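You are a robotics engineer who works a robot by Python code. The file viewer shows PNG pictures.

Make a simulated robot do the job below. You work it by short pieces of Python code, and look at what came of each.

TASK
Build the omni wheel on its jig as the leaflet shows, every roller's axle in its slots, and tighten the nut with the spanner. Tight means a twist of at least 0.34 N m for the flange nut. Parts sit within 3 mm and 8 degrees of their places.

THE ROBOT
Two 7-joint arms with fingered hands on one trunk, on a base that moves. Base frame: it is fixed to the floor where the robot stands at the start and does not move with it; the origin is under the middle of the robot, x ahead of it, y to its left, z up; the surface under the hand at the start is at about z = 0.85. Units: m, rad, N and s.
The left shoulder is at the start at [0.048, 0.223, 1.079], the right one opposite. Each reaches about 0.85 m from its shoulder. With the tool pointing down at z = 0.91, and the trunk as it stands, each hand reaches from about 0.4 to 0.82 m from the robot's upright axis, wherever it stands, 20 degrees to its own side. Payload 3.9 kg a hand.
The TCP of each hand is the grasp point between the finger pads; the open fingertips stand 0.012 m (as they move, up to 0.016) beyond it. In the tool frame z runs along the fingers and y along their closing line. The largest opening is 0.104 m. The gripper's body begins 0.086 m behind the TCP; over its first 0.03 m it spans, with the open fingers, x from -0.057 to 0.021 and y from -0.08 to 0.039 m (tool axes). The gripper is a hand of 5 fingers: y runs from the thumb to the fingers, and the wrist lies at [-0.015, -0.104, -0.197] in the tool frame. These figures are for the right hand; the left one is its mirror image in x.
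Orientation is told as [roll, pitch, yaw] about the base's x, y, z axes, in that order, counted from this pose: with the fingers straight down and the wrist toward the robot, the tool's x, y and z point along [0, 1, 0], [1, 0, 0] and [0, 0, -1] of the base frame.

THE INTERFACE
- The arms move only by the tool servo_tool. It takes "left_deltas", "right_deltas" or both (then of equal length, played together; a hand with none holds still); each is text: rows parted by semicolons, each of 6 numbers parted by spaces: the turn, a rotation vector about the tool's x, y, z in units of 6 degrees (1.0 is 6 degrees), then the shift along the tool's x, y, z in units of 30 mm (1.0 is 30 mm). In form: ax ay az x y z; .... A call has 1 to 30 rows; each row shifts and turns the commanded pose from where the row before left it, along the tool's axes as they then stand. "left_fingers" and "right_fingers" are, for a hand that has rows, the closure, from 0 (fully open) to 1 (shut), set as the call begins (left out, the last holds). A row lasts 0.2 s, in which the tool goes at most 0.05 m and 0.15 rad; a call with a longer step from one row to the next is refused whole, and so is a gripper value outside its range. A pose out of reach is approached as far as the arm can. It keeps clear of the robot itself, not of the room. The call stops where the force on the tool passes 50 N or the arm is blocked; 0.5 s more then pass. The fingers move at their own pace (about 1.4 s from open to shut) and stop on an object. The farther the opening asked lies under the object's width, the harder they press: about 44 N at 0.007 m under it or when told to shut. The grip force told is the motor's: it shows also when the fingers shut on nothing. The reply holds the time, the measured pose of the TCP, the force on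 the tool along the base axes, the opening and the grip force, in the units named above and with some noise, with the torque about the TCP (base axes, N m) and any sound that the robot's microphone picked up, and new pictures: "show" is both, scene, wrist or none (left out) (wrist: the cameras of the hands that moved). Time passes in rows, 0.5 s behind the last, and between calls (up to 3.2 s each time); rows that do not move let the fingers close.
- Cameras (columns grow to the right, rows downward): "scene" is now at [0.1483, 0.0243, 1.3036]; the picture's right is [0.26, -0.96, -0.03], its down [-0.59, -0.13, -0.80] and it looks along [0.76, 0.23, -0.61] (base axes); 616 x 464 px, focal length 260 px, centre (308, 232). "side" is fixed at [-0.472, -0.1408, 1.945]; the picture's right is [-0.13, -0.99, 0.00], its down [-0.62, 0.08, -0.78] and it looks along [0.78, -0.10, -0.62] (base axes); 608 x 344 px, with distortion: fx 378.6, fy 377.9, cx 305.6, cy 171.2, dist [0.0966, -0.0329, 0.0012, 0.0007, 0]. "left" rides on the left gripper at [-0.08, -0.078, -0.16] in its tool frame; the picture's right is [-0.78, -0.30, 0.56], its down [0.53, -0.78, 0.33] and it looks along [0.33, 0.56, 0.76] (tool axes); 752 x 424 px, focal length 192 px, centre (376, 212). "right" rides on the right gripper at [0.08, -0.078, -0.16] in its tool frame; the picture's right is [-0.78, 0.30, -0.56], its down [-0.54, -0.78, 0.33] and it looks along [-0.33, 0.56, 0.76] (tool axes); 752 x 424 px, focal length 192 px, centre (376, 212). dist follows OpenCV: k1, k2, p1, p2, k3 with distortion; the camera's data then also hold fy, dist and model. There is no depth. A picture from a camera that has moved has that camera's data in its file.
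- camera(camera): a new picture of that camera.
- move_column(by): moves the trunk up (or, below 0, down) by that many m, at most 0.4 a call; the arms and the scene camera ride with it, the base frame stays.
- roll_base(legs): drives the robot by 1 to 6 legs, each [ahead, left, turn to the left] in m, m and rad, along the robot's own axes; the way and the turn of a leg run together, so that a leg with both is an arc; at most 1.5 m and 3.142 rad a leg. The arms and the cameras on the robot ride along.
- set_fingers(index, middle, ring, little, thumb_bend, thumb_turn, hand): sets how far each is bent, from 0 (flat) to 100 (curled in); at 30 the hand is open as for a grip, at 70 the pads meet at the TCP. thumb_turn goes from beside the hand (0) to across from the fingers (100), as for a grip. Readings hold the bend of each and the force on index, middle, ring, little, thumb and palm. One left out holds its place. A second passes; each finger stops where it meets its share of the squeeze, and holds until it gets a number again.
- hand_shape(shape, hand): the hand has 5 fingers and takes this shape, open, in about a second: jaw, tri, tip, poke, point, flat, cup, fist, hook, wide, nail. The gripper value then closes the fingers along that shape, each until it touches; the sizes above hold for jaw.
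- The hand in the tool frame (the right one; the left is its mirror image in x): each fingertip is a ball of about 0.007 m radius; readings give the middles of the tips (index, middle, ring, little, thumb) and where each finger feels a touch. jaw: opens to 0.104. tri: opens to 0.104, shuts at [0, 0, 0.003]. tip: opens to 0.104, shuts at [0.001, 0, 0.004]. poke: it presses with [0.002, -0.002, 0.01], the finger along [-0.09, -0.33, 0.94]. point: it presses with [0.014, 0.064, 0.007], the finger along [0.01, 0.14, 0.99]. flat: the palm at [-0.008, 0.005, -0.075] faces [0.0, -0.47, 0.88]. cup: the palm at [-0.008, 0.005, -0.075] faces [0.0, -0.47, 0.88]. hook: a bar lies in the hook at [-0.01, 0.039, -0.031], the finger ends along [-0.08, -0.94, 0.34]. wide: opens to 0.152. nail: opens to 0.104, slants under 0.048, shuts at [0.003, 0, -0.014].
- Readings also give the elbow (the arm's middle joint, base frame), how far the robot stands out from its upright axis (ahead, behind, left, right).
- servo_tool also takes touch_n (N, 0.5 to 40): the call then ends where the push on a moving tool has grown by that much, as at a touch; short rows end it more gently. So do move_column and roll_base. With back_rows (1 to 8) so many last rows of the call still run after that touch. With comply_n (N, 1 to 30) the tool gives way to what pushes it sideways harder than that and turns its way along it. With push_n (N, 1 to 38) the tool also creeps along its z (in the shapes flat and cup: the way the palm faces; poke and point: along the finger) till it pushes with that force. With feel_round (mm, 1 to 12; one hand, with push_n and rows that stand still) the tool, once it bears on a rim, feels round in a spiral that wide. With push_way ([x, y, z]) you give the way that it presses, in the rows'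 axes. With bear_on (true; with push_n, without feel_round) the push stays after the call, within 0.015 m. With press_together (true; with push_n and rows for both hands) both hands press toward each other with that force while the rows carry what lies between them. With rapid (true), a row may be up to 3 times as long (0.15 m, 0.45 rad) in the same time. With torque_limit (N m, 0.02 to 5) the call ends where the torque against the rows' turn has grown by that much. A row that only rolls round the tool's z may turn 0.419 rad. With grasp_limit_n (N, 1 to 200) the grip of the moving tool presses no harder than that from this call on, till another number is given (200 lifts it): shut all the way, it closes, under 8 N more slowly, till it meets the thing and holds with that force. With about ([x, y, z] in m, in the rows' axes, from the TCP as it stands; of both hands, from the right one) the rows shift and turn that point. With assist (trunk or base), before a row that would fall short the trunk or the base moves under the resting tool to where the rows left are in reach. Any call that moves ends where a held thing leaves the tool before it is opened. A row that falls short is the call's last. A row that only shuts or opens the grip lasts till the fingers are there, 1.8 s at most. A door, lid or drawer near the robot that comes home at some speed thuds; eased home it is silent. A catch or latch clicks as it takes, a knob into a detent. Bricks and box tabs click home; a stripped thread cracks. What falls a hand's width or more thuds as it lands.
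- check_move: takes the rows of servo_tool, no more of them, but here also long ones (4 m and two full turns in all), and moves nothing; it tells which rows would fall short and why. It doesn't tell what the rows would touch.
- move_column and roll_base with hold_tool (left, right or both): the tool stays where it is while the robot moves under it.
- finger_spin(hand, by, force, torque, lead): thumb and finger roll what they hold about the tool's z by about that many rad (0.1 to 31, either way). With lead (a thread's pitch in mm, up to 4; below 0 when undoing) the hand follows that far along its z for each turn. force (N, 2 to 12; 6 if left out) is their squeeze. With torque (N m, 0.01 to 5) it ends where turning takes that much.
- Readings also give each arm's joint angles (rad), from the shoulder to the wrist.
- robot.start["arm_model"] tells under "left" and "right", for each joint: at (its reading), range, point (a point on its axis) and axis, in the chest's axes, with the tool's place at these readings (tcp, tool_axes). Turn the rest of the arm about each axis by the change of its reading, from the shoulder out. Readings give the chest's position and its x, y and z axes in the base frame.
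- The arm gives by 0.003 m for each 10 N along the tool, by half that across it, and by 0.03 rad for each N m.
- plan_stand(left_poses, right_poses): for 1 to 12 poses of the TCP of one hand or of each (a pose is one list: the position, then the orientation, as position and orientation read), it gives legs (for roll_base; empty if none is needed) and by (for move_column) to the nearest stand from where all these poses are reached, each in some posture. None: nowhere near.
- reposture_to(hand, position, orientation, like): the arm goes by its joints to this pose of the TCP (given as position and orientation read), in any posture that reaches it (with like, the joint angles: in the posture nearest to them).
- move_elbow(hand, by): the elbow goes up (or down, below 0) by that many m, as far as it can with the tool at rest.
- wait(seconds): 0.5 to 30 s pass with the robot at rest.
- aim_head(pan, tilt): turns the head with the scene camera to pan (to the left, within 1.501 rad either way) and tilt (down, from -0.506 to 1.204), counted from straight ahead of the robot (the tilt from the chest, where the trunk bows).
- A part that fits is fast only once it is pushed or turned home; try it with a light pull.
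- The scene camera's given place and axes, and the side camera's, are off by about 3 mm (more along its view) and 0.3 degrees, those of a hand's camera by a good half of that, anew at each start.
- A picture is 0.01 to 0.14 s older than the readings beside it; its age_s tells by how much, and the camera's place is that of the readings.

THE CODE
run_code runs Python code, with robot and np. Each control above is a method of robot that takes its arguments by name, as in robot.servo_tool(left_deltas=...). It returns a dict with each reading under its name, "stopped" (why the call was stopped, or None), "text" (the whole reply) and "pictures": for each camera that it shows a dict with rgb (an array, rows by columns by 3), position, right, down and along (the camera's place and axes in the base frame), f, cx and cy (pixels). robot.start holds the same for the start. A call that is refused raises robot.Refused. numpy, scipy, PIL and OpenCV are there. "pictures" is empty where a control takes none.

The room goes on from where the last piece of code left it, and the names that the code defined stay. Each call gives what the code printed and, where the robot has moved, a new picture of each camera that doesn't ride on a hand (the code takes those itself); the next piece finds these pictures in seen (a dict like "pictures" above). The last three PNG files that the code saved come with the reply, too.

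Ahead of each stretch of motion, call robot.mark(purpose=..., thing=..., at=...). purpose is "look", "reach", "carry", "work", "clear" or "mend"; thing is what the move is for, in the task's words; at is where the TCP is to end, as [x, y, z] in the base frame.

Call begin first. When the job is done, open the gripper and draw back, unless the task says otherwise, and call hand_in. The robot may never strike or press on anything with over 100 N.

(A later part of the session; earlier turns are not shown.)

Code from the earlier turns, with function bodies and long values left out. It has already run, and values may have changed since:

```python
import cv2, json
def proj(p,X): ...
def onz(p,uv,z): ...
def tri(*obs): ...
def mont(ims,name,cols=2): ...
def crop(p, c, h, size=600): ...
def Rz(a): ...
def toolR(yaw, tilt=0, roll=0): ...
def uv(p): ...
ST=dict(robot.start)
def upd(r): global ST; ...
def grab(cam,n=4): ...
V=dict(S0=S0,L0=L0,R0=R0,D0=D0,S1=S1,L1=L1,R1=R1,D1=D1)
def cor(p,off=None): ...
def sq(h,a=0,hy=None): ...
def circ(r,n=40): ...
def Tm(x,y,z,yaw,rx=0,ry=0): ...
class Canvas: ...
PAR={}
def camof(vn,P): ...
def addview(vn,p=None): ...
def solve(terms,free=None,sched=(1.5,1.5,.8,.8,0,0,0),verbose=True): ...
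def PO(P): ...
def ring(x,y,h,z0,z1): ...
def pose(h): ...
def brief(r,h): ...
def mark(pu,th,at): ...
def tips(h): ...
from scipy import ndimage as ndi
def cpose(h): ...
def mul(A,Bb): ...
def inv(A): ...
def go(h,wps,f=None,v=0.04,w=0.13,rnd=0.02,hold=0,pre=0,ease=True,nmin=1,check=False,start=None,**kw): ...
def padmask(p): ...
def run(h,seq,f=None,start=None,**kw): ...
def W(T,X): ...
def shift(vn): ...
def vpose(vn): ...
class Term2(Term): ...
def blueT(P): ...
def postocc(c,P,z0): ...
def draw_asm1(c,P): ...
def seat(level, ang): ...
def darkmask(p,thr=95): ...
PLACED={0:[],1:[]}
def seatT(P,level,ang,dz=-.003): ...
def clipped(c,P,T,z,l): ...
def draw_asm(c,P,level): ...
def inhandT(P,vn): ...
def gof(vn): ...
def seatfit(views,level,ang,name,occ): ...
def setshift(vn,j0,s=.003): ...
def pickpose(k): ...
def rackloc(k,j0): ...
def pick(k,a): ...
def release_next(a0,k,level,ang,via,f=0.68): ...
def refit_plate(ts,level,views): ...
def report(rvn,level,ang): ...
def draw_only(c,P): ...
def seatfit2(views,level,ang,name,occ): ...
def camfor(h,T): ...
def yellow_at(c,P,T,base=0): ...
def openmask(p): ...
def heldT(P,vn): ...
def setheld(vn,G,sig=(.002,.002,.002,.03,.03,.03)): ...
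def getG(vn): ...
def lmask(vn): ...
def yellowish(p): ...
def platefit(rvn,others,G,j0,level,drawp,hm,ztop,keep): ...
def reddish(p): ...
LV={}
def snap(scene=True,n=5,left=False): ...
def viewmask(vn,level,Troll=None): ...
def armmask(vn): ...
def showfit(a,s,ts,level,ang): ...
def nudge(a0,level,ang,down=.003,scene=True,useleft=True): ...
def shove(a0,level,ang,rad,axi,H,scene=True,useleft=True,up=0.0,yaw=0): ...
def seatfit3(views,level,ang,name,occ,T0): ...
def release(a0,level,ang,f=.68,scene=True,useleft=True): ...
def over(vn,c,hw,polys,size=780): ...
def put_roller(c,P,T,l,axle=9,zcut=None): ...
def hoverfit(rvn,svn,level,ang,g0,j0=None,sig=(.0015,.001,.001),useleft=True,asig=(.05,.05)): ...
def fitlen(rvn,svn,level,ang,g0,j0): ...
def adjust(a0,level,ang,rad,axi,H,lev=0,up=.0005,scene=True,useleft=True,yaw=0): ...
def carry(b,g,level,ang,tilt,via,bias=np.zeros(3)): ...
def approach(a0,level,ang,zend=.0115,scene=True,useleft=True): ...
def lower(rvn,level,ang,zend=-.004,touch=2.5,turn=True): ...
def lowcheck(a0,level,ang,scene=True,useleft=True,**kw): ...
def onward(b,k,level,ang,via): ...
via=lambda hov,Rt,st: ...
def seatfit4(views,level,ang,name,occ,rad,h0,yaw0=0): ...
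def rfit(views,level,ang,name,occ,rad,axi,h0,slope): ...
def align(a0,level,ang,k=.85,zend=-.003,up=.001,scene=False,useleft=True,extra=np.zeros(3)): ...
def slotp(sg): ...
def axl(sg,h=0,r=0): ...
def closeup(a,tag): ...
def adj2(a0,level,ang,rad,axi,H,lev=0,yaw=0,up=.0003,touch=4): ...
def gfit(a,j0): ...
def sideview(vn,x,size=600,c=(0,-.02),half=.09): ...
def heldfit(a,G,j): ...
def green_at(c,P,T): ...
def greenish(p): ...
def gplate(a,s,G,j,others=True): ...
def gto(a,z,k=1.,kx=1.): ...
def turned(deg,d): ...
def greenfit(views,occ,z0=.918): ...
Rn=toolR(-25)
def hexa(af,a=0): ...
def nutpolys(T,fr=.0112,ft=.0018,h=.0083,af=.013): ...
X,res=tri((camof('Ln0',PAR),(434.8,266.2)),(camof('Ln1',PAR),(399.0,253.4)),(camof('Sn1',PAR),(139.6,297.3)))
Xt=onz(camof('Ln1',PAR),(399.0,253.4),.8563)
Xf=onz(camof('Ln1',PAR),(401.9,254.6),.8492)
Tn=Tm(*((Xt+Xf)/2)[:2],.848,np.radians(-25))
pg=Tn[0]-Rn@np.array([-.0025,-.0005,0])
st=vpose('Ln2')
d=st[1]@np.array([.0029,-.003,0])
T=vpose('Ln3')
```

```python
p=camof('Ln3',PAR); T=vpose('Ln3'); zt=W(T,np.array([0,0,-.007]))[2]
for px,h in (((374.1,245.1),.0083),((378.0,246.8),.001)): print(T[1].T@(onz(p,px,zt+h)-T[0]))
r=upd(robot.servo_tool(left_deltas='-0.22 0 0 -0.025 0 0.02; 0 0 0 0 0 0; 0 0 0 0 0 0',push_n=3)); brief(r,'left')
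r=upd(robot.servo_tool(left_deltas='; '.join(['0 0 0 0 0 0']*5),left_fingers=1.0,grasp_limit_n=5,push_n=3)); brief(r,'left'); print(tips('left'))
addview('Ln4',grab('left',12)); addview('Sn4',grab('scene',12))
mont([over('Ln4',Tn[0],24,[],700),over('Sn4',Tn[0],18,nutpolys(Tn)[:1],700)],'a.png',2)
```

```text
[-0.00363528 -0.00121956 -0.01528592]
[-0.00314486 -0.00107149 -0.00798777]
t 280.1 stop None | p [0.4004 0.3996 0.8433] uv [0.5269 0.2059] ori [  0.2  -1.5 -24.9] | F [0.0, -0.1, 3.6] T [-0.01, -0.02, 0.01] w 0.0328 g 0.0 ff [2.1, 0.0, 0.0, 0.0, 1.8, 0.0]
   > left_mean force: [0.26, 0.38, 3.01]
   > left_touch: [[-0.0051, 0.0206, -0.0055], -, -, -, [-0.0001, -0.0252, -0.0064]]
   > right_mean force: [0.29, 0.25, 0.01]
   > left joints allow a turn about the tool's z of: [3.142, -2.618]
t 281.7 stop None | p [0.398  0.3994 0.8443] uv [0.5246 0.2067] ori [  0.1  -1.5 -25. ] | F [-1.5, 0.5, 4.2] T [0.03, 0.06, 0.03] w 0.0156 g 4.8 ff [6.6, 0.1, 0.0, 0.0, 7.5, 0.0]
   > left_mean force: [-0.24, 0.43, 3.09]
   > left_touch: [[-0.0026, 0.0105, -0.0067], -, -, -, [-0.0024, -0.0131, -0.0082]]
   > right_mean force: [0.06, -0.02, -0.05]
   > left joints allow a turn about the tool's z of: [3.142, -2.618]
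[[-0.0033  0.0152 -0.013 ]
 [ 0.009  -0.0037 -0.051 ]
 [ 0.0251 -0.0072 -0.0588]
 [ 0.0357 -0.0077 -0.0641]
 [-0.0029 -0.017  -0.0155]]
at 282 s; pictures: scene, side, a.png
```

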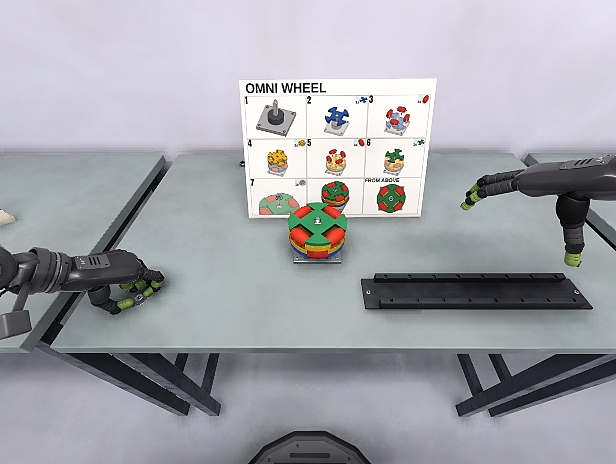

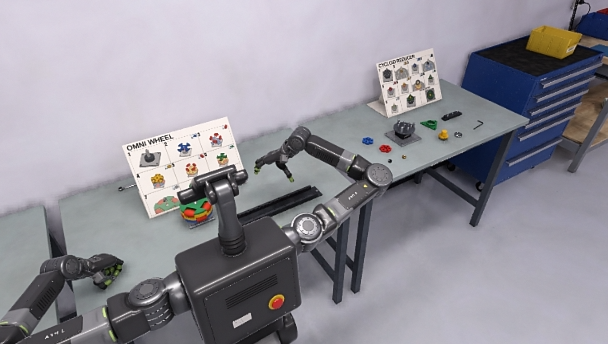

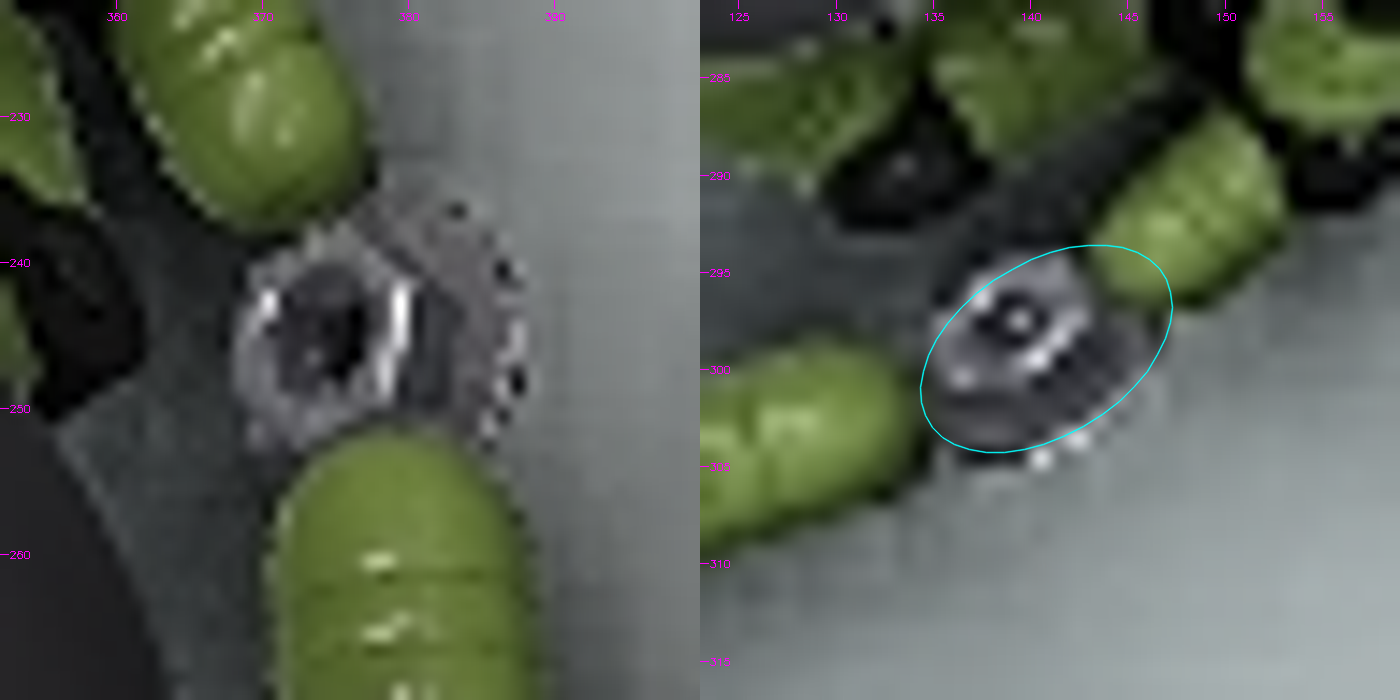

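```python
st=cpose('left'); mark('carry','flange nut',np.array([PAR['jx'],PAR['jy'],.925]))
run('left',[(st[0]+[0,0,z],st[1]) for z in(.005,.013,.021,.028)],start=st)
print(tips('left'),ST.get('left_touch'))
addview('Ln5',grab('left',12)); addview('Sn5',grab('scene',12))
T=vpose('Ln5'); Gn=(np.array([-.003,-.0012,-.0065]),inv(vpose('Ln4'))[1]@Rz(np.radians(-25)))
Th=mul(T,Gn)
mont([over('Ln5',Th[0],20,[],620),over('Ln5',Th[0],20,nutpolys(Th),620),over('Sn5',Th[0],16,nutpolys(Th)[:1],620)],'a.png',3)
```

```text
t 282.9 stop None | p [0.3988 0.3992 0.8708] uv [0.5253 0.2062] ori [  0.1  -1.5 -25. ] | F [-0.6, 0.2, -0.4] T [0.01, -0.02, -0.02] w 0.0148 g 2.9 ff [3.9, 0.0, 0.0, 0.0, 4.0, 0.1]
   > left_touch: [[-0.0028, 0.0101, -0.0072], -, -, -, [-0.0016, -0.0127, -0.0073]]
   > left joints allow a turn about the tool's z of: [3.142, -2.618]
   cam [0.3971 0.3988 0.8706] err mm [ 1.5  0.1 -0.1] deg [0.08 0.05 0.04] | cam-read [-1.7 -0.4 -0.2] chest [0.18, -0.0481, 1.0852]
[[-0.0033  0.0152 -0.013 ]
 [ 0.0082 -0.0048 -0.054 ]
 [ 0.0245 -0.0055 -0.0627]
 [ 0.0373 -0.0063 -0.0669]
 [-0.0029 -0.017  -0.0155]] [[-0.0028, 0.0101, -0.0072], None, None, None, [-0.0016, -0.0127, -0.0073]]
at 283 s; pictures: scene, side, a.png
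```

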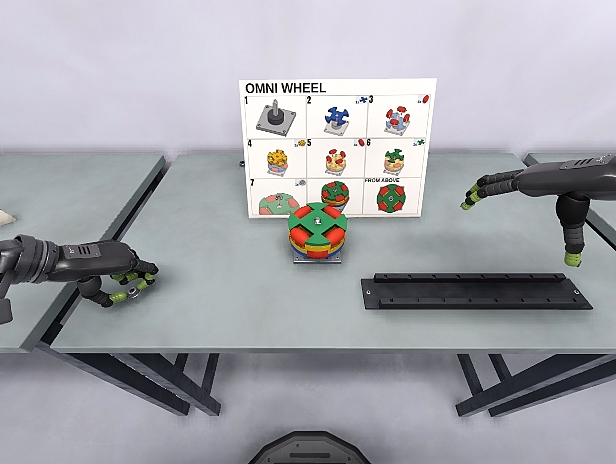

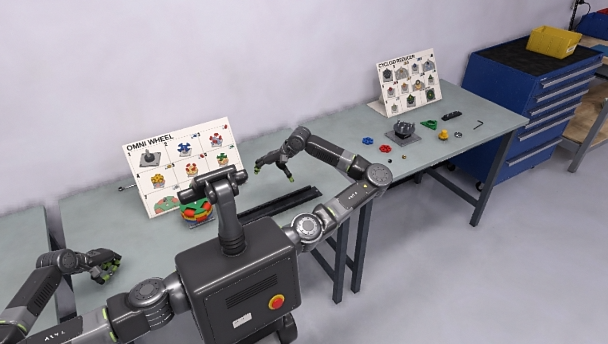

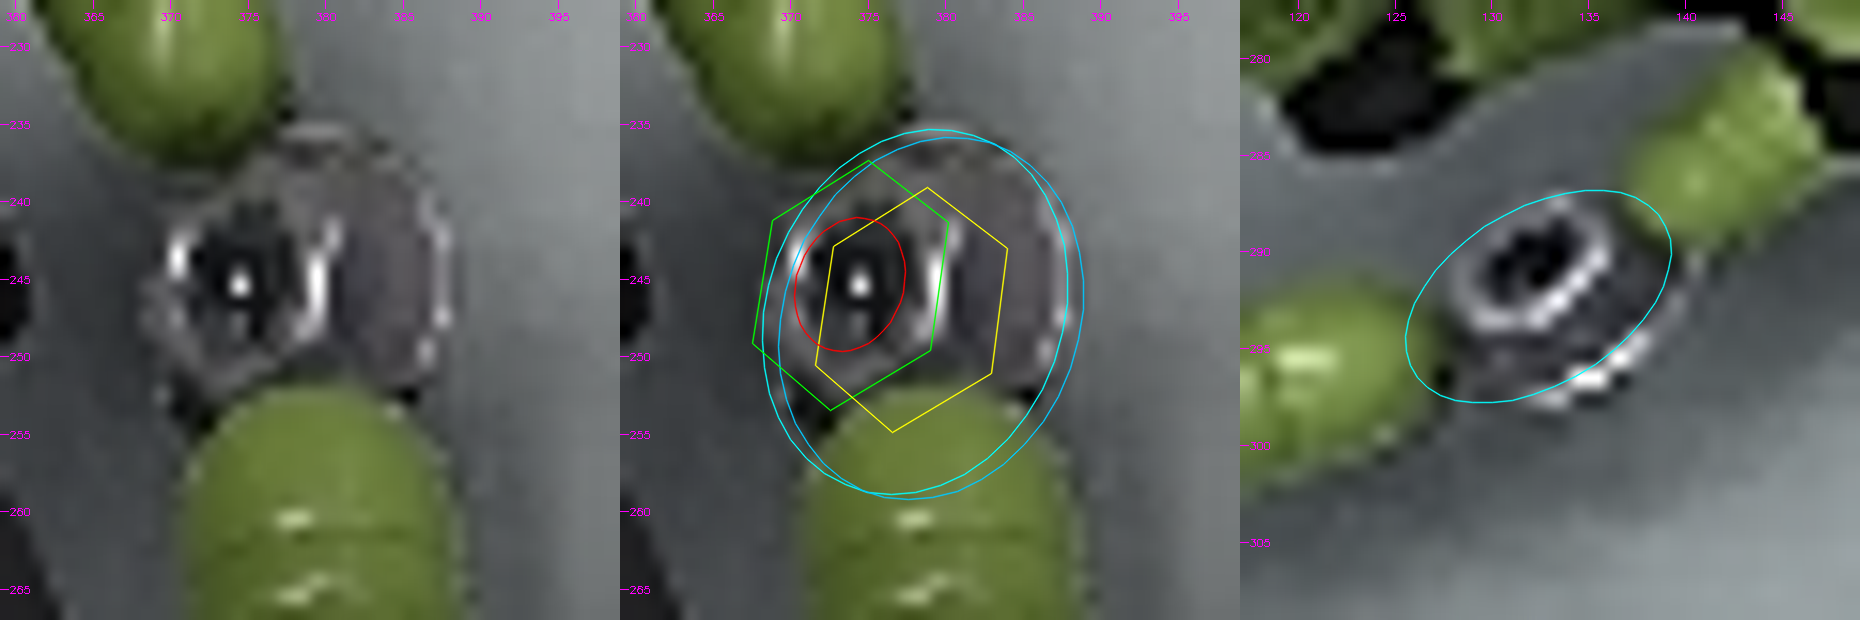

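```python
st=vpose('Ln5'); Gn=(np.array([-.0033,-.0013,-.0068]),Gn[1])
Rs=toolR(-25,1.2); Xs=np.array([PAR['jx'],PAR['jy'],.9335])
hov=Xs+[0,0,.011]-Rs@Gn[0]
wp=[(st[0]+[.03,-.03,.04],st[1]),(hov+[-.075,.07,.02],Rs),(hov+[-.01,.01,.012],Rs),(hov,Rs)]
c=go('left',wp+[(hov-[0,0,.025],Rs)],start=st,v=.025,w=.1,rnd=.03,check=True)
if 'every row is in reach' in c['text']:
    go('left',wp,start=st,v=.025,w=.1,rnd=.03,hold=1)
    print(tips('left'),ST.get('left_touch'))
    a,s=snap(n=10); l=LV[a]; addview(l,grab('left',10))
    mont([crop(cor(V[l]),(380,248),30,620),crop(V[s],Xs,18,620),crop(cor(V[a]),Xs,18,620)],'a.png',3)
```

```text
19 rows: every row is in reach
left fingertips at the last pose, as now bent (base frame): [[0.671, 0.14, 0.925], [0.658, 0.159, 0.966], [0.663, 0.175, 0.974], [0.667, 0.186, 0.979], [0.642, 0.154, 0.927]]
t 287.7 stop None | p [0.6608 0.1498 0.9353] uv [ 0.6655 -0.1273] ori [  0.3  -1.4 -25.1] | F [0.5, 0.1, -0.7] T [-0.01, 0.01, 0.0] w 0.0148 g 3.1 ff [3.8, 0.0, 0.1, 0.0, 3.9, 0.0]
   > left_touch: [[-0.0035, 0.0095, -0.0067], -, -, -, [-0.0019, -0.0121, -0.0072]]
   > left joints allow a turn about the tool's z of: [1.92, -2.793]
   cam [0.6576 0.1481 0.9359] err mm [-1.  -0.6 -1.8] deg [ 0.25 -0.18  0.07] | read err [ 0.5  0.8 -2.6] cam-read [-3.2 -1.7  0.6] q [1.784, 0.475, -1.518, 1.709, 1.381, -1.031, 0.443]
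[[-0.0033  0.0152 -0.013 ]
 [ 0.0082 -0.0048 -0.054 ]
 [ 0.0245 -0.0055 -0.0627]
 [ 0.0373 -0.0063 -0.0669]
 [-0.0029 -0.017  -0.0155]] [[-0.0035, 0.0095, -0.0067], None, None, None, [-0.0019, -0.0121, -0.0072]]
at 288 s; pictures: scene, side, a.png
```

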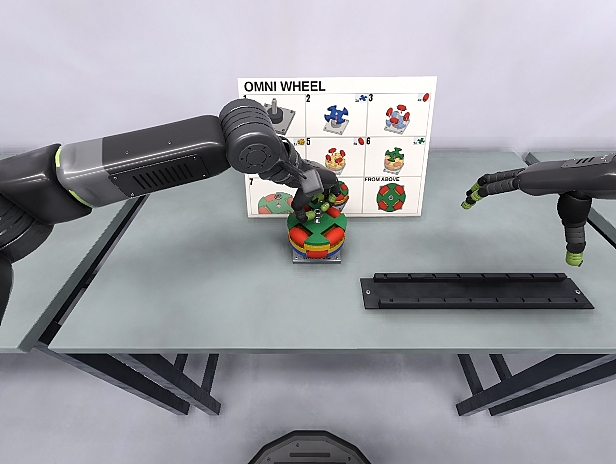

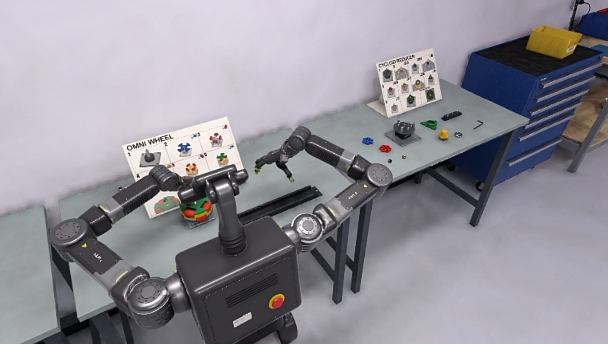

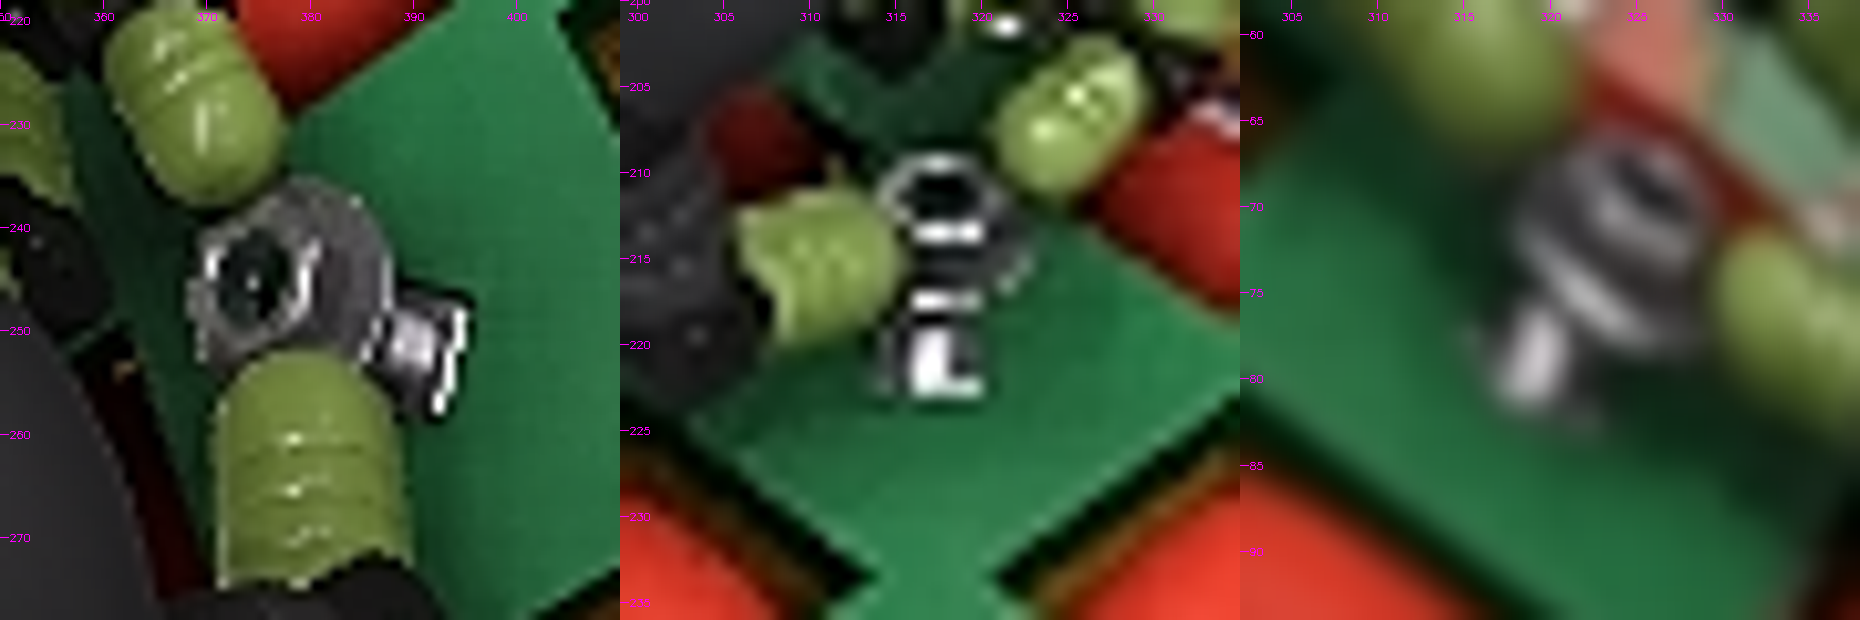

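```python
def draw_full(c,P):
    draw_asm(c,P,1); T=Tm(P['jx'],P['jy'],P['qz']+P['yt']+.0003,P['ea'])
    c.prism(T,PO(P),0,P['gt'],1,2,[sq(P['hh'],np.pi/4)])
    for an in PLACED[1]:
        c2=Canvas(c.cam,c.win); clipped(c2,PAR,seatT(PAR,1,an),T[0][2]+PAR['gt'],1); c.im[c2.im>0]=9
    c.hull(np.array(ring(PAR['jx'],PAR['jy'],.014,.924,.955)),9)
def greymask(p,thr=.22):
    x=cv2.GaussianBlur(p['rgb'],(0,0),.7).astype(int); mx=x.max(2); sat=(mx-x.min(2))/(mx+1.)
    return ndi.binary_dilation(ndi.binary_opening((sat<thr)&(mx<110)),iterations=2)
def reg(vn,j0,sched=(2,1.2,.6,0,0)):
    setshift(vn,j0,.003); pts=ring(.656,.146,.072,.85,.86)+ring(.656,.146,.066,.918,.93)
    t=Term2(vn,draw_full,pts,occl=greymask(V[vn])|padmask(V[vn])|(lmask(vn)&~ndi.binary_erosion(greenish(V[vn])|yellowish(V[vn]))),ign=(9,))
    solve([t],free=lambda n:n.startswith(vn+'_j'),sched=sched,verbose=False); print(vn,(shift(vn)*1e3).round(1),end='; '); return t
ts=[reg(l,np.zeros(3)),reg(s,np.zeros(3)),reg(a,shift('R86'))]
X,res=tri((camof(l,PAR),(374.5,245.3)),(camof(s,PAR),(317.5,211.2)),(camof(a,PAR),(325.2,69.0))); print(X,res,'off',((X[:2]-Xs[:2])*1e3).round(1))
T=vpose(l); Th=mul(T,Gn); print('model',Th[0],W(Th,np.array([0,0,.0083])))
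stud=lambda z:(np.c_[circ(.004)+Xs[:2],np.full(40,z)],(255,0,255))
pl=nutpolys(Th)[:1]+nutpolys(Th)[4:]+[stud(.9247),stud(.9335)]
mont([over(l,Xs,24,pl,620),over(s,Xs+[0,0,.005],13,pl,620),over(a,Xs+[0,0,.005],13,pl,620)]+[t.show(620) for t in ts],'a.png',3)
```

```text
L87w [0.6 0.2 0.2]; S87 [ 0.1 -0.5  0.3]; R87 [-2.1 -1.5 -1.3]; [0.6585 0.1465 0.9467] [[-0.0, -0.3], [-0.1, 0.6], [0.5, -0.4]] off [2.6 0.3]
model [0.65556855 0.14589874 0.94287816] [0.6555743  0.14584305 0.95117797]
at 288 s; pictures: a.png
```

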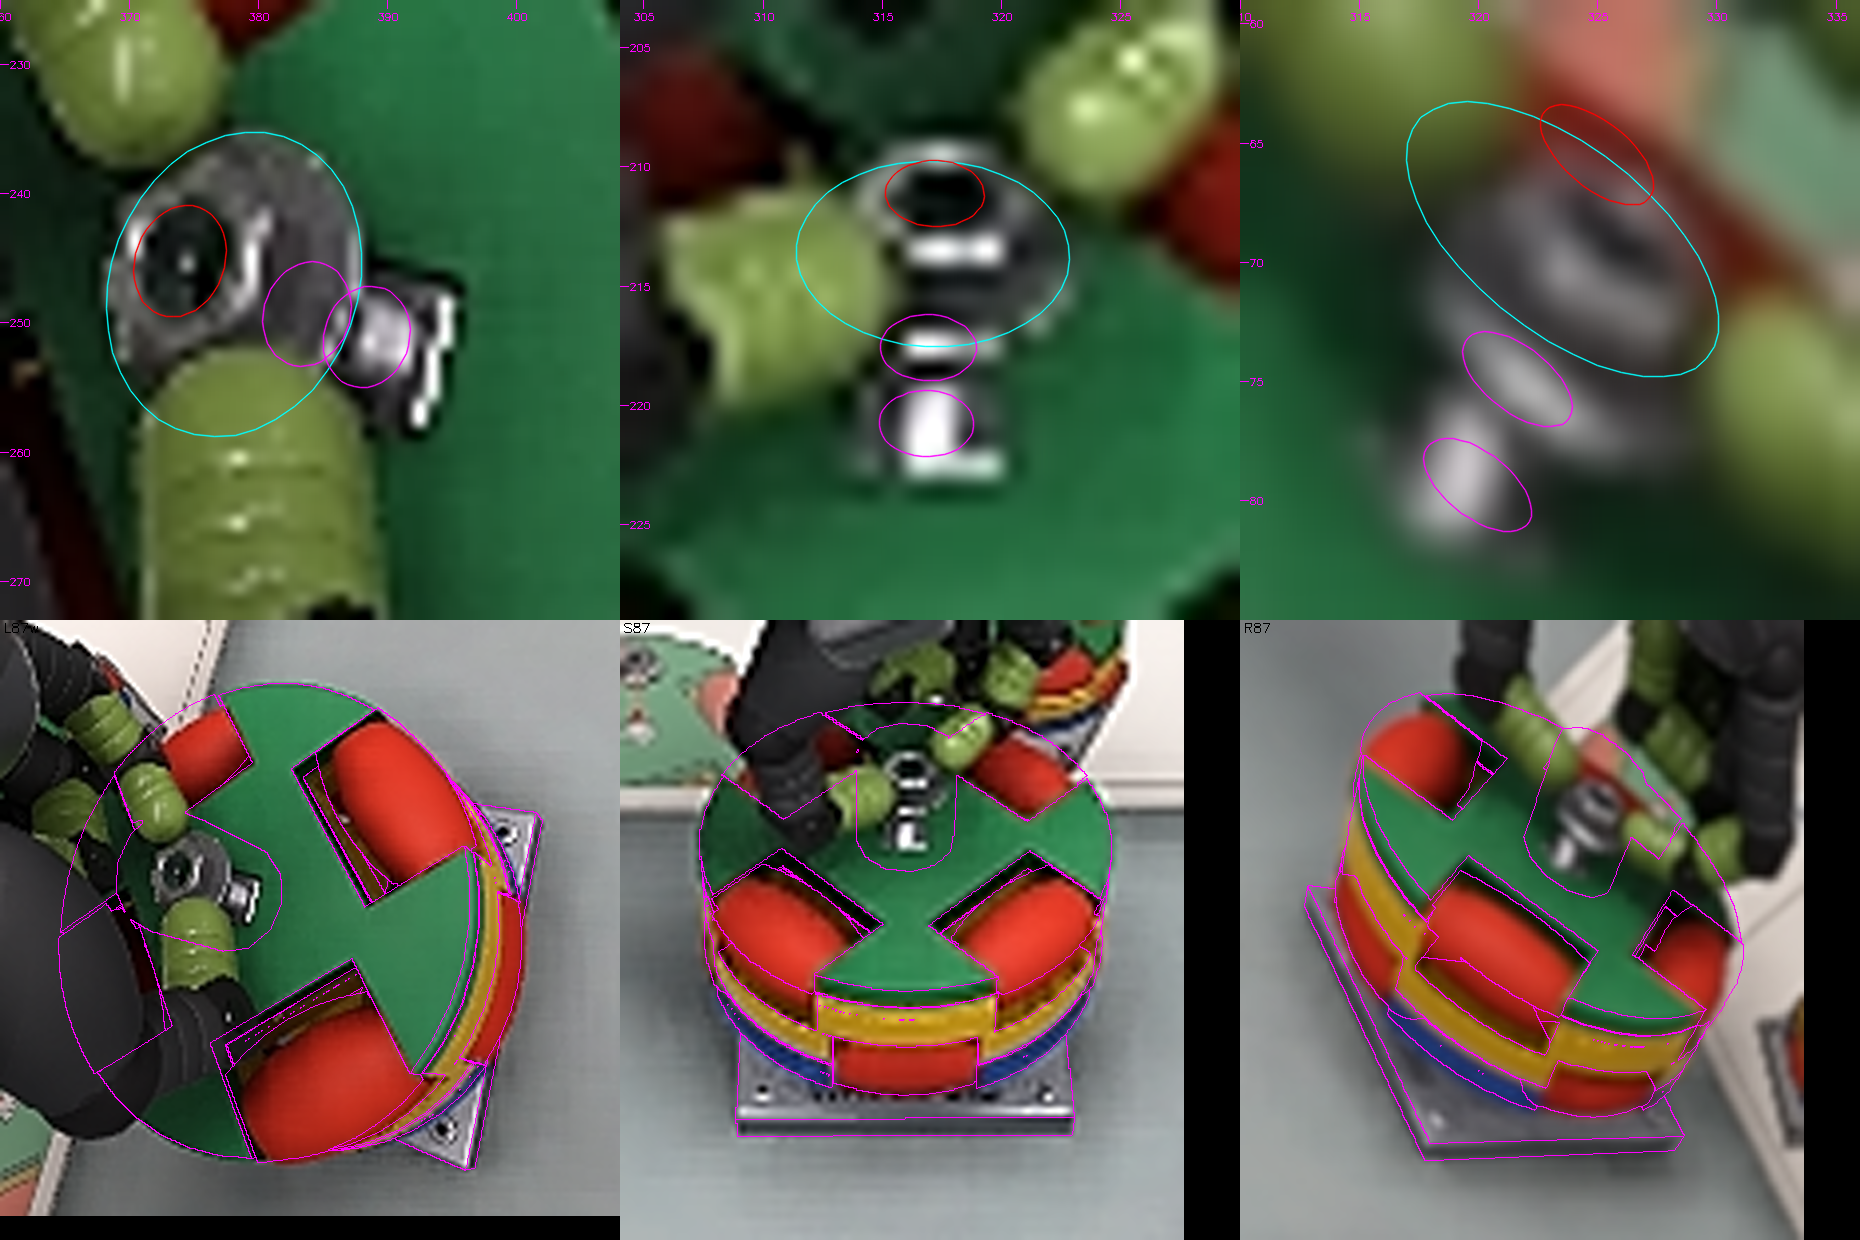

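```python
def nutshow(l,s,a,X,h=.008,R=None,name='a.png',big=True):
    Th=(np.array(X)-[0,0,h],R if R is not None else Rz(np.radians(-25)))
    pp=nutpolys(Th,fr=.011,h=h); pl=[pp[0],pp[1],pp[4],stud(.9247)]
    c=np.r_[Xs[:2],X[2]-.006]
    mont([over(l,c,22,pl,620),over(s,c,11,pl,620),over(a,c,12,pl,620),over(l,c,22,[],620),over(s,c,11,[],620),over(a,c,12,[],620)],name,3)
X,res=tri((camof(l,PAR),(374.5,245.3)),(camof(s,PAR),(317.5,211.3)),(camof(a,PAR),(325.7,68.9))); print(X,res,'off',((X[:2]-Xs[:2])*1e3).round(1))
nutshow(l,s,a,X)
for v in (l,s,a): print(proj(camof(v,PAR),W(vpose(l),tips('left')[[0,4]])).round(1))
```

```text
[0.6588 0.1467 0.9466] [[-0.3, -0.3], [-0.1, 0.4], [0.2, -0.2]] off [2.9 0.5]
[[370.3 231. ]
 [378.6 261.3]]
[[323.4 208.1]
 [310.9 214.7]]
[[333.3  73.8]
 [316.3  57.9]]
at 288 s; pictures: a.png
```

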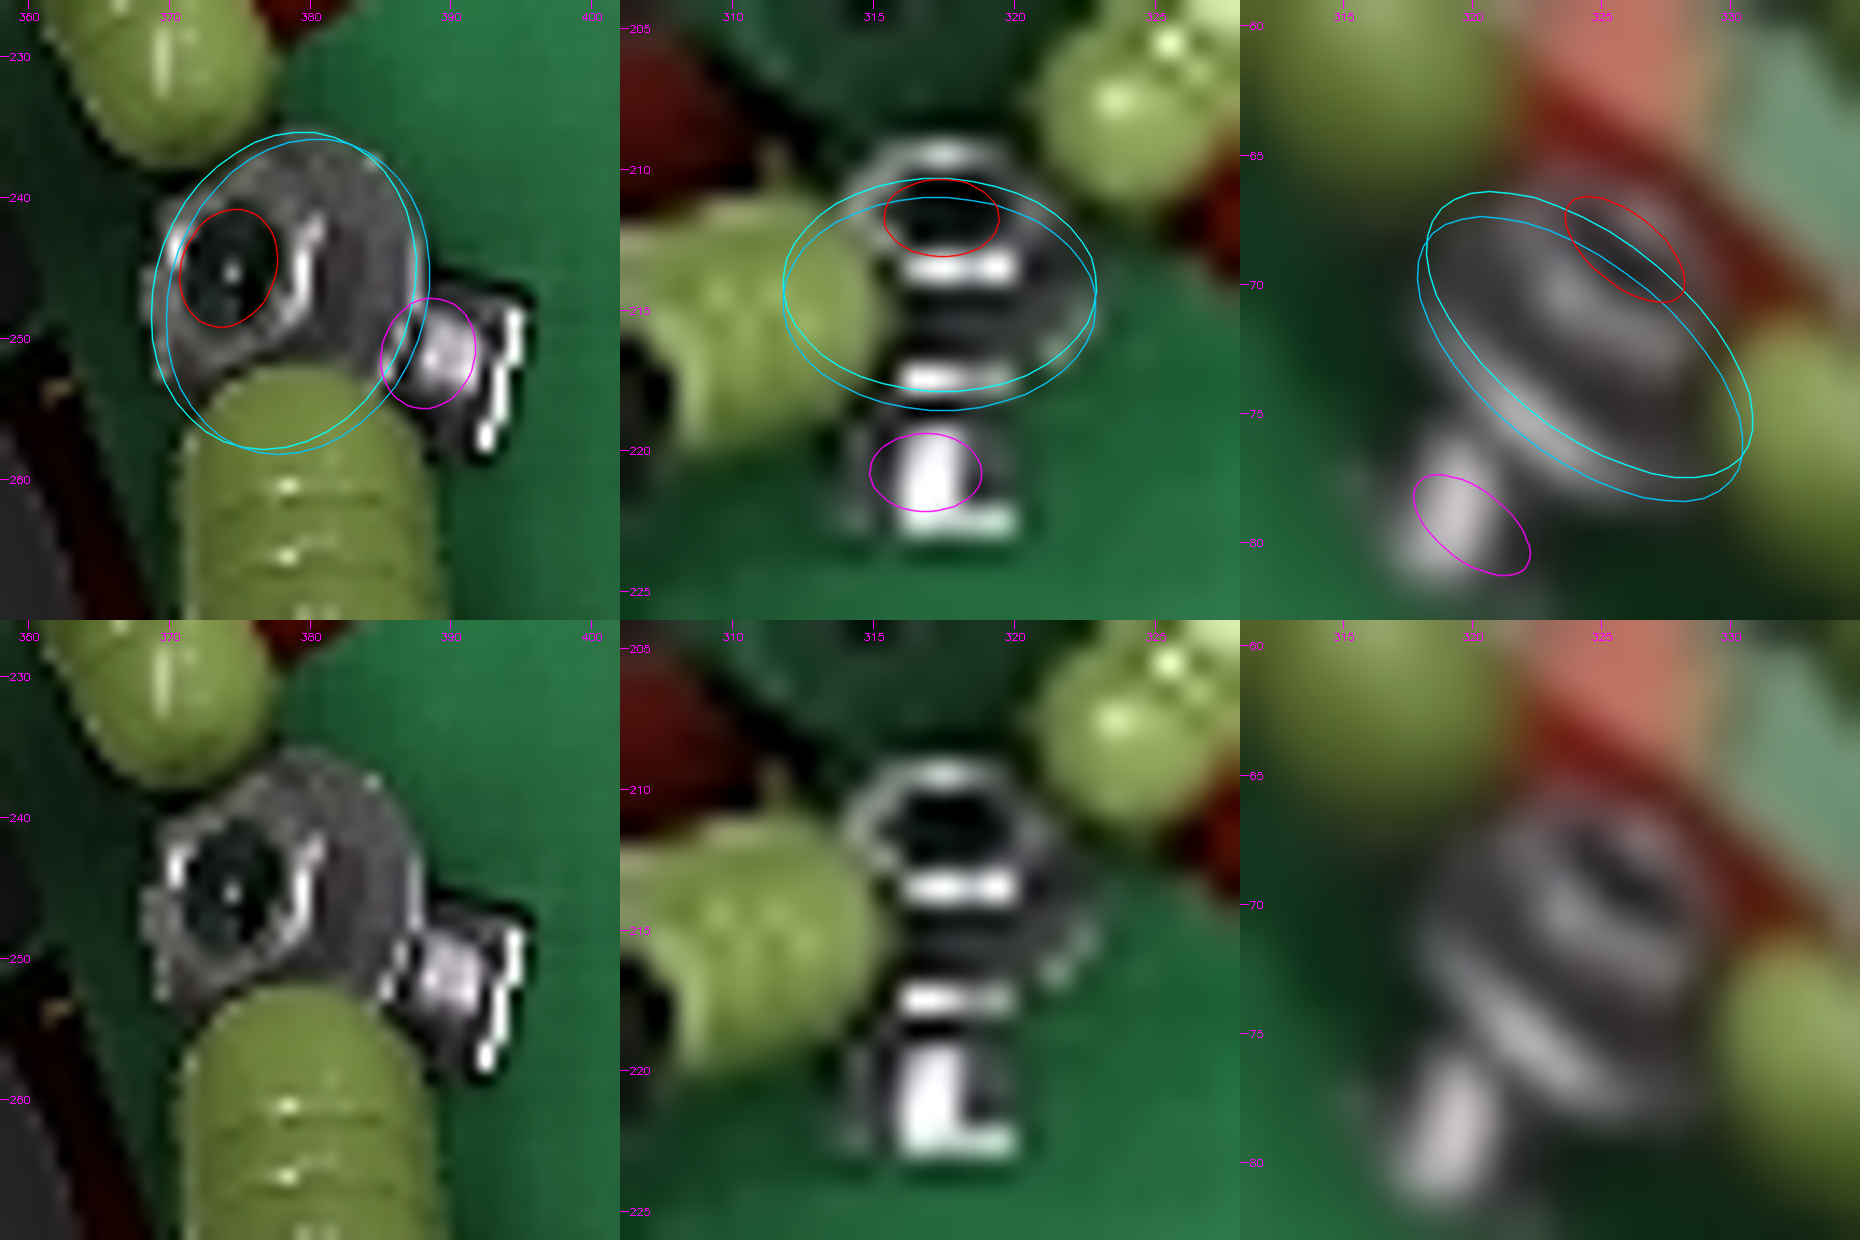

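```python
st=cpose('left'); d=np.array([-.0028,-.0003,0])
run('left',[(st[0]+d*.6-[0,0,.0005],st[1]),(st[0]+d-[0,0,.0015],st[1]),(st[0]+d-[0,0,.003],st[1])],start=st,touch_n=1.5)
def nutsnap(prev,Xp):
    l0,s0,a0=prev
    a,s=snap(n=10); l=LV[a]; addview(l,grab('left',10))
    ts=[reg(l,shift(l0)),reg(s,shift(s0),(1,.5,0)),reg(a,shift(a0),(1,.5,0))]
    # track the nut's patch from the reference views
    obs=[]
    for vn,(rv_,px,hw) in zip((l,s,a),NREF):
        K=8; ref=cv2.getRectSubPix(V[rv_]['rgb'],(2*hw+1,2*hw+1),(px[0]-.5,px[1]-.5+(0 if vn==l else 1)))
        g=np.round(proj(camof(vn,PAR),Xp) if vn!=l else np.array(px)).astype(int); R_=hw+5
        im=V[vn]['rgb'][g[1]-R_:g[1]+R_+1,g[0]-R_:g[0]+R_+1]
        up=lambda x: cv2.GaussianBlur(cv2.resize(x.astype(np.float32),None,fx=K,fy=K,interpolation=cv2.INTER_CUBIC),(0,0),4)
        m=cv2.matchTemplate(up(im),up(ref),cv2.TM_CCOEFF_NORMED); _,mx,_,loc=cv2.minMaxLoc(m)
        q=g-R_+np.array(loc)/K+hw+.5-[0,0 if vn==l else 1]; obs.append((camof(vn,PAR),q)); print(vn,q,round(mx,2),end='; ')
    X,res=tri(*obs); print('\nnut top',X,res,'off xy',((X[:2]-Xs[:2])*1e3).round(1),'uv',(uv(X-Xs)*1e3).round(1))
    nutshow(l,s,a,X); return (l,s,a),X
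NREF=[(l,(374.5,245.3),6),(s,(317.5,211.3),4),(a,(325.7,68.9),4)]
vs,X=nutsnap((l,s,a),X+d-[0,0,.003])
```

```text
t 288.7 stop None | p [0.6562 0.1491 0.9333] uv [ 0.661  -0.1261] ori [  0.3  -1.4 -25.1] | F [-0.4, 0.7, -0.7] T [-0.03, 0.0, 0.02] w 0.0148 g 3.0 ff [3.8, 0.0, 0.0, 0.0, 3.9, 0.0]
   > left_touch: [[-0.0031, 0.0101, -0.0065], -, -, -, [-0.0019, -0.0128, -0.0073]]
   > left joints allow a turn about the tool's z of: [2.094, -2.967]
   cam [0.6548 0.1484 0.9327] err mm [-0.   0.7 -0.2] deg [-0.12 -0.04 -0.11] | cam-read [-1.4 -0.7 -0.6] chest [0.1826, -0.0492, 1.0841]
L88w [ 0.9 -0.6  0.3]; S88 [ 0.4 -0.4  0. ]; R88 [-1.9 -1.7 -1.2]; L88w [374.5   245.375] 0.99; S88 [317.125 213.375] 0.88; R88 [323.25  69.5 ] 0.65; 
nut top [0.6559 0.1462 0.9437] [[-0.2, -0.3], [-0.1, 0.4], [0.2, -0.2]] off xy [-0. -0.] uv [-0.1 -0. ]
at 289 s; pictures: scene, side, a.png
```

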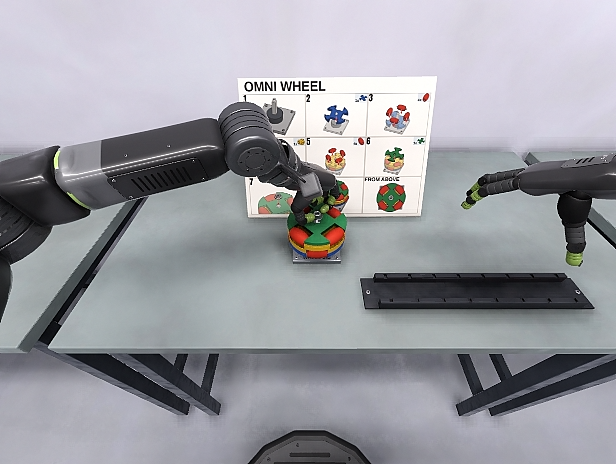

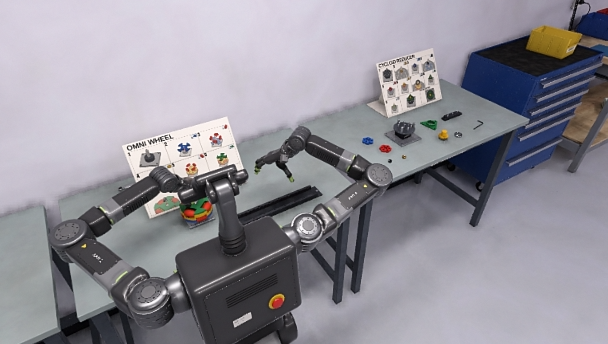

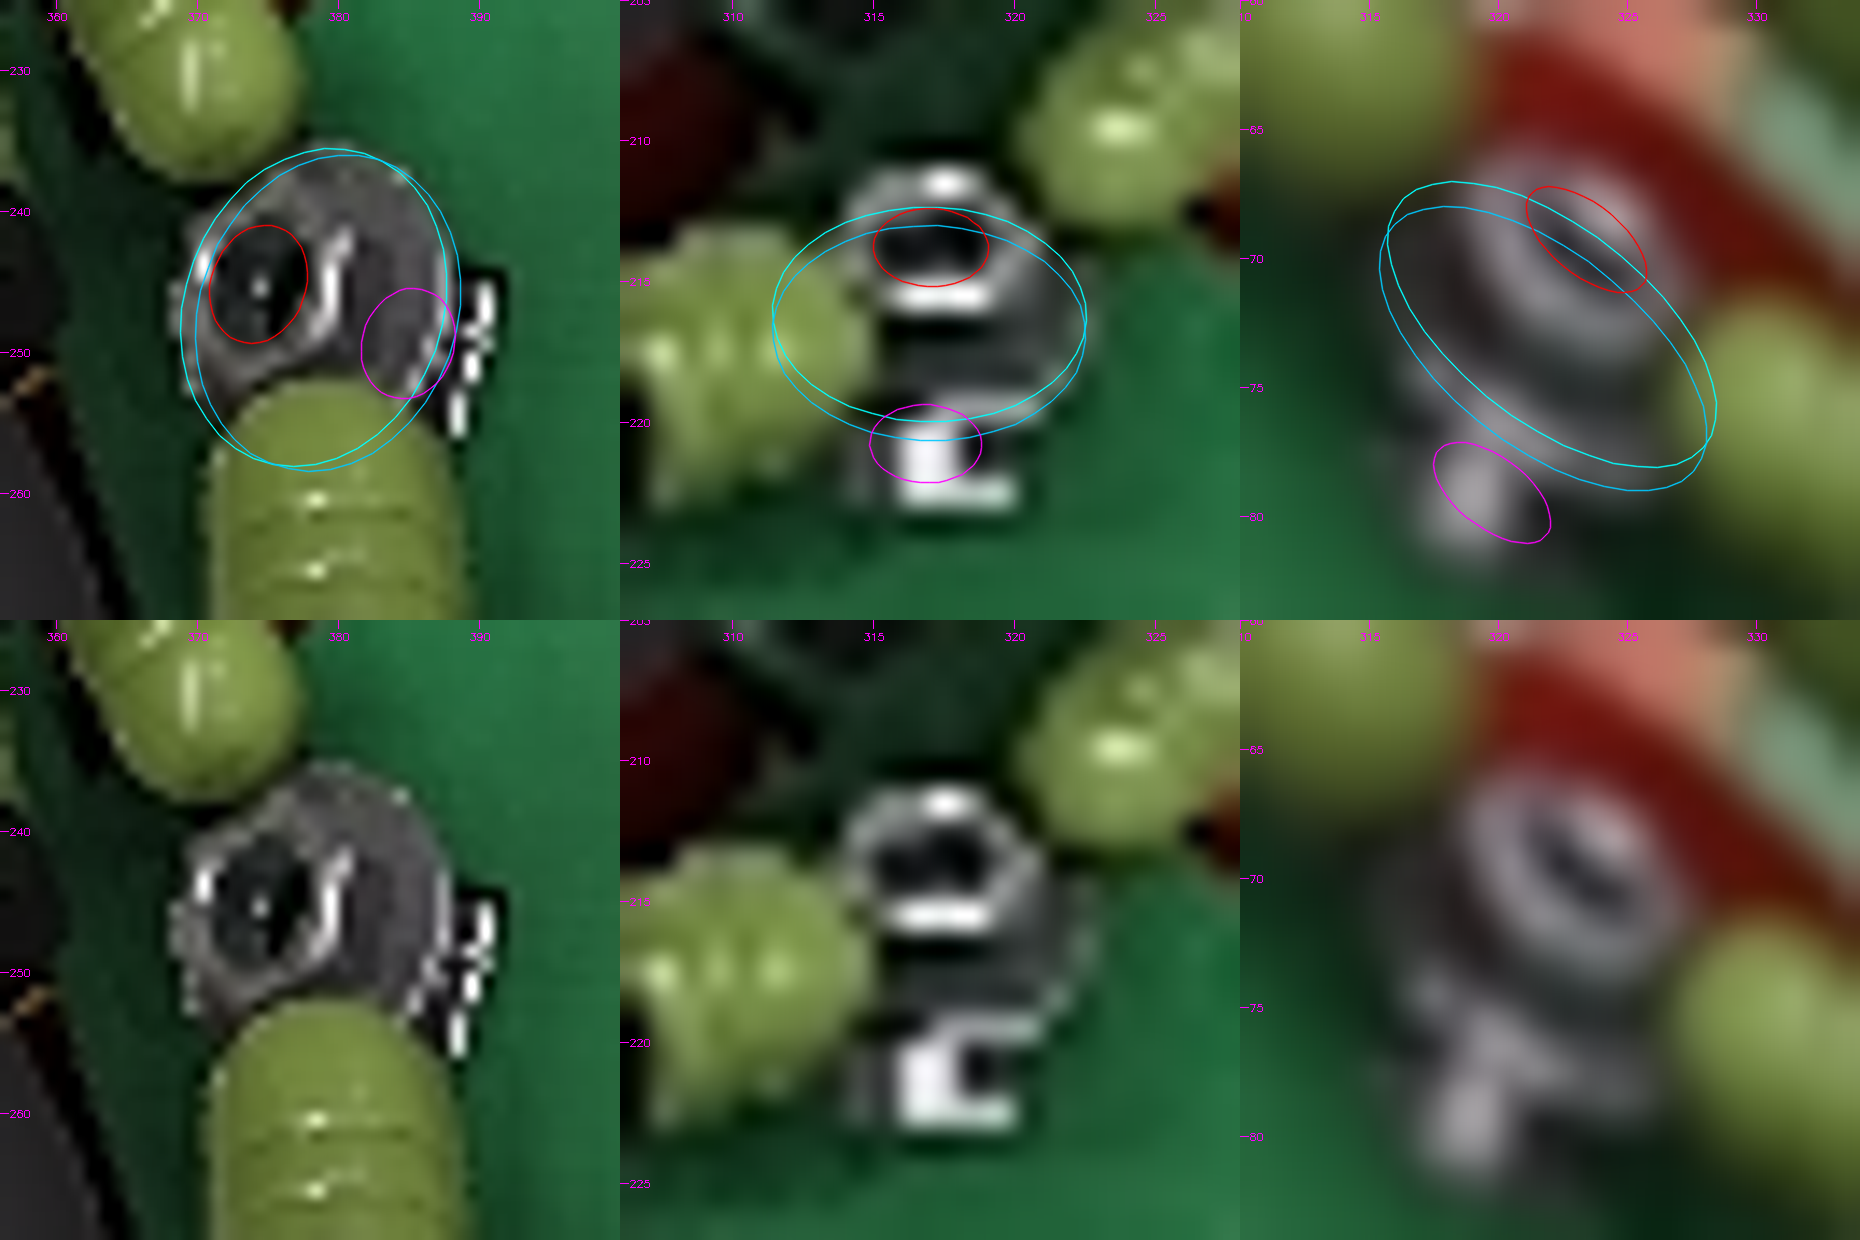

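```python
st=cpose('left'); z0=pose('left')[0][2]
run('left',[(st[0]-[0,0,.0008*(i+1)],st[1]) for i in range(11)],start=st,touch_n=1.5)
vs,X=nutsnap(vs,X+(cpose('left')[0]-st[0]))
```

```text
t 291.4 stop stopped in row 11 (left hand): the force on the tool changed by as much as was asked; the commanded pose now lies on the row's line, as far along as the tool got | p [0.6563 0.1478 0.9266] uv [ 0.6606 -0.1273] ori [  0.3  -1.4 -25.1] | F [0.5, 0.8, 0.8] T [0.04, -0.02, 0.03] w 0.0152 g 2.9 ff [4.4, 0.0, 0.0, 0.0, 4.0, 0.0]
   > left_touch: [[-0.0039, 0.0102, -0.0065], -, -, -, [-0.001, -0.0114, -0.0073]]
   > left joints allow a turn about the tool's z of: [2.094, -2.967]
   > stopped in row 11 (left hand): the force on the tool changed by as much as was asked; the commanded pose now lies on the row's line, as far along as the tool got
   cam [0.6538 0.1486 0.9264] err mm [-1.1  0.2  2.5] deg [0.06 0.09 0.01] | cam-read [-2.5  0.8 -0.2] chest [0.1826, -0.0492, 1.0841]
L89w [ 1.8 -0.5  0.2]; S89 [ 0.5 -0.5  0.1]; R89 [-1.8 -1.8 -1.1]; L89w [374.5   245.375] 0.94; S89 [316.75  215.875] 0.86; R89 [324.25  69.5 ] 0.64; 
nut top [0.655  0.1463 0.9411] [[-2.0, -0.8], [0.0, -0.8], [-1.9, 0.9]] off xy [-0.9  0.1] uv [-0.8  0.4]
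at 291 s; pictures: scene, side, a.png
```

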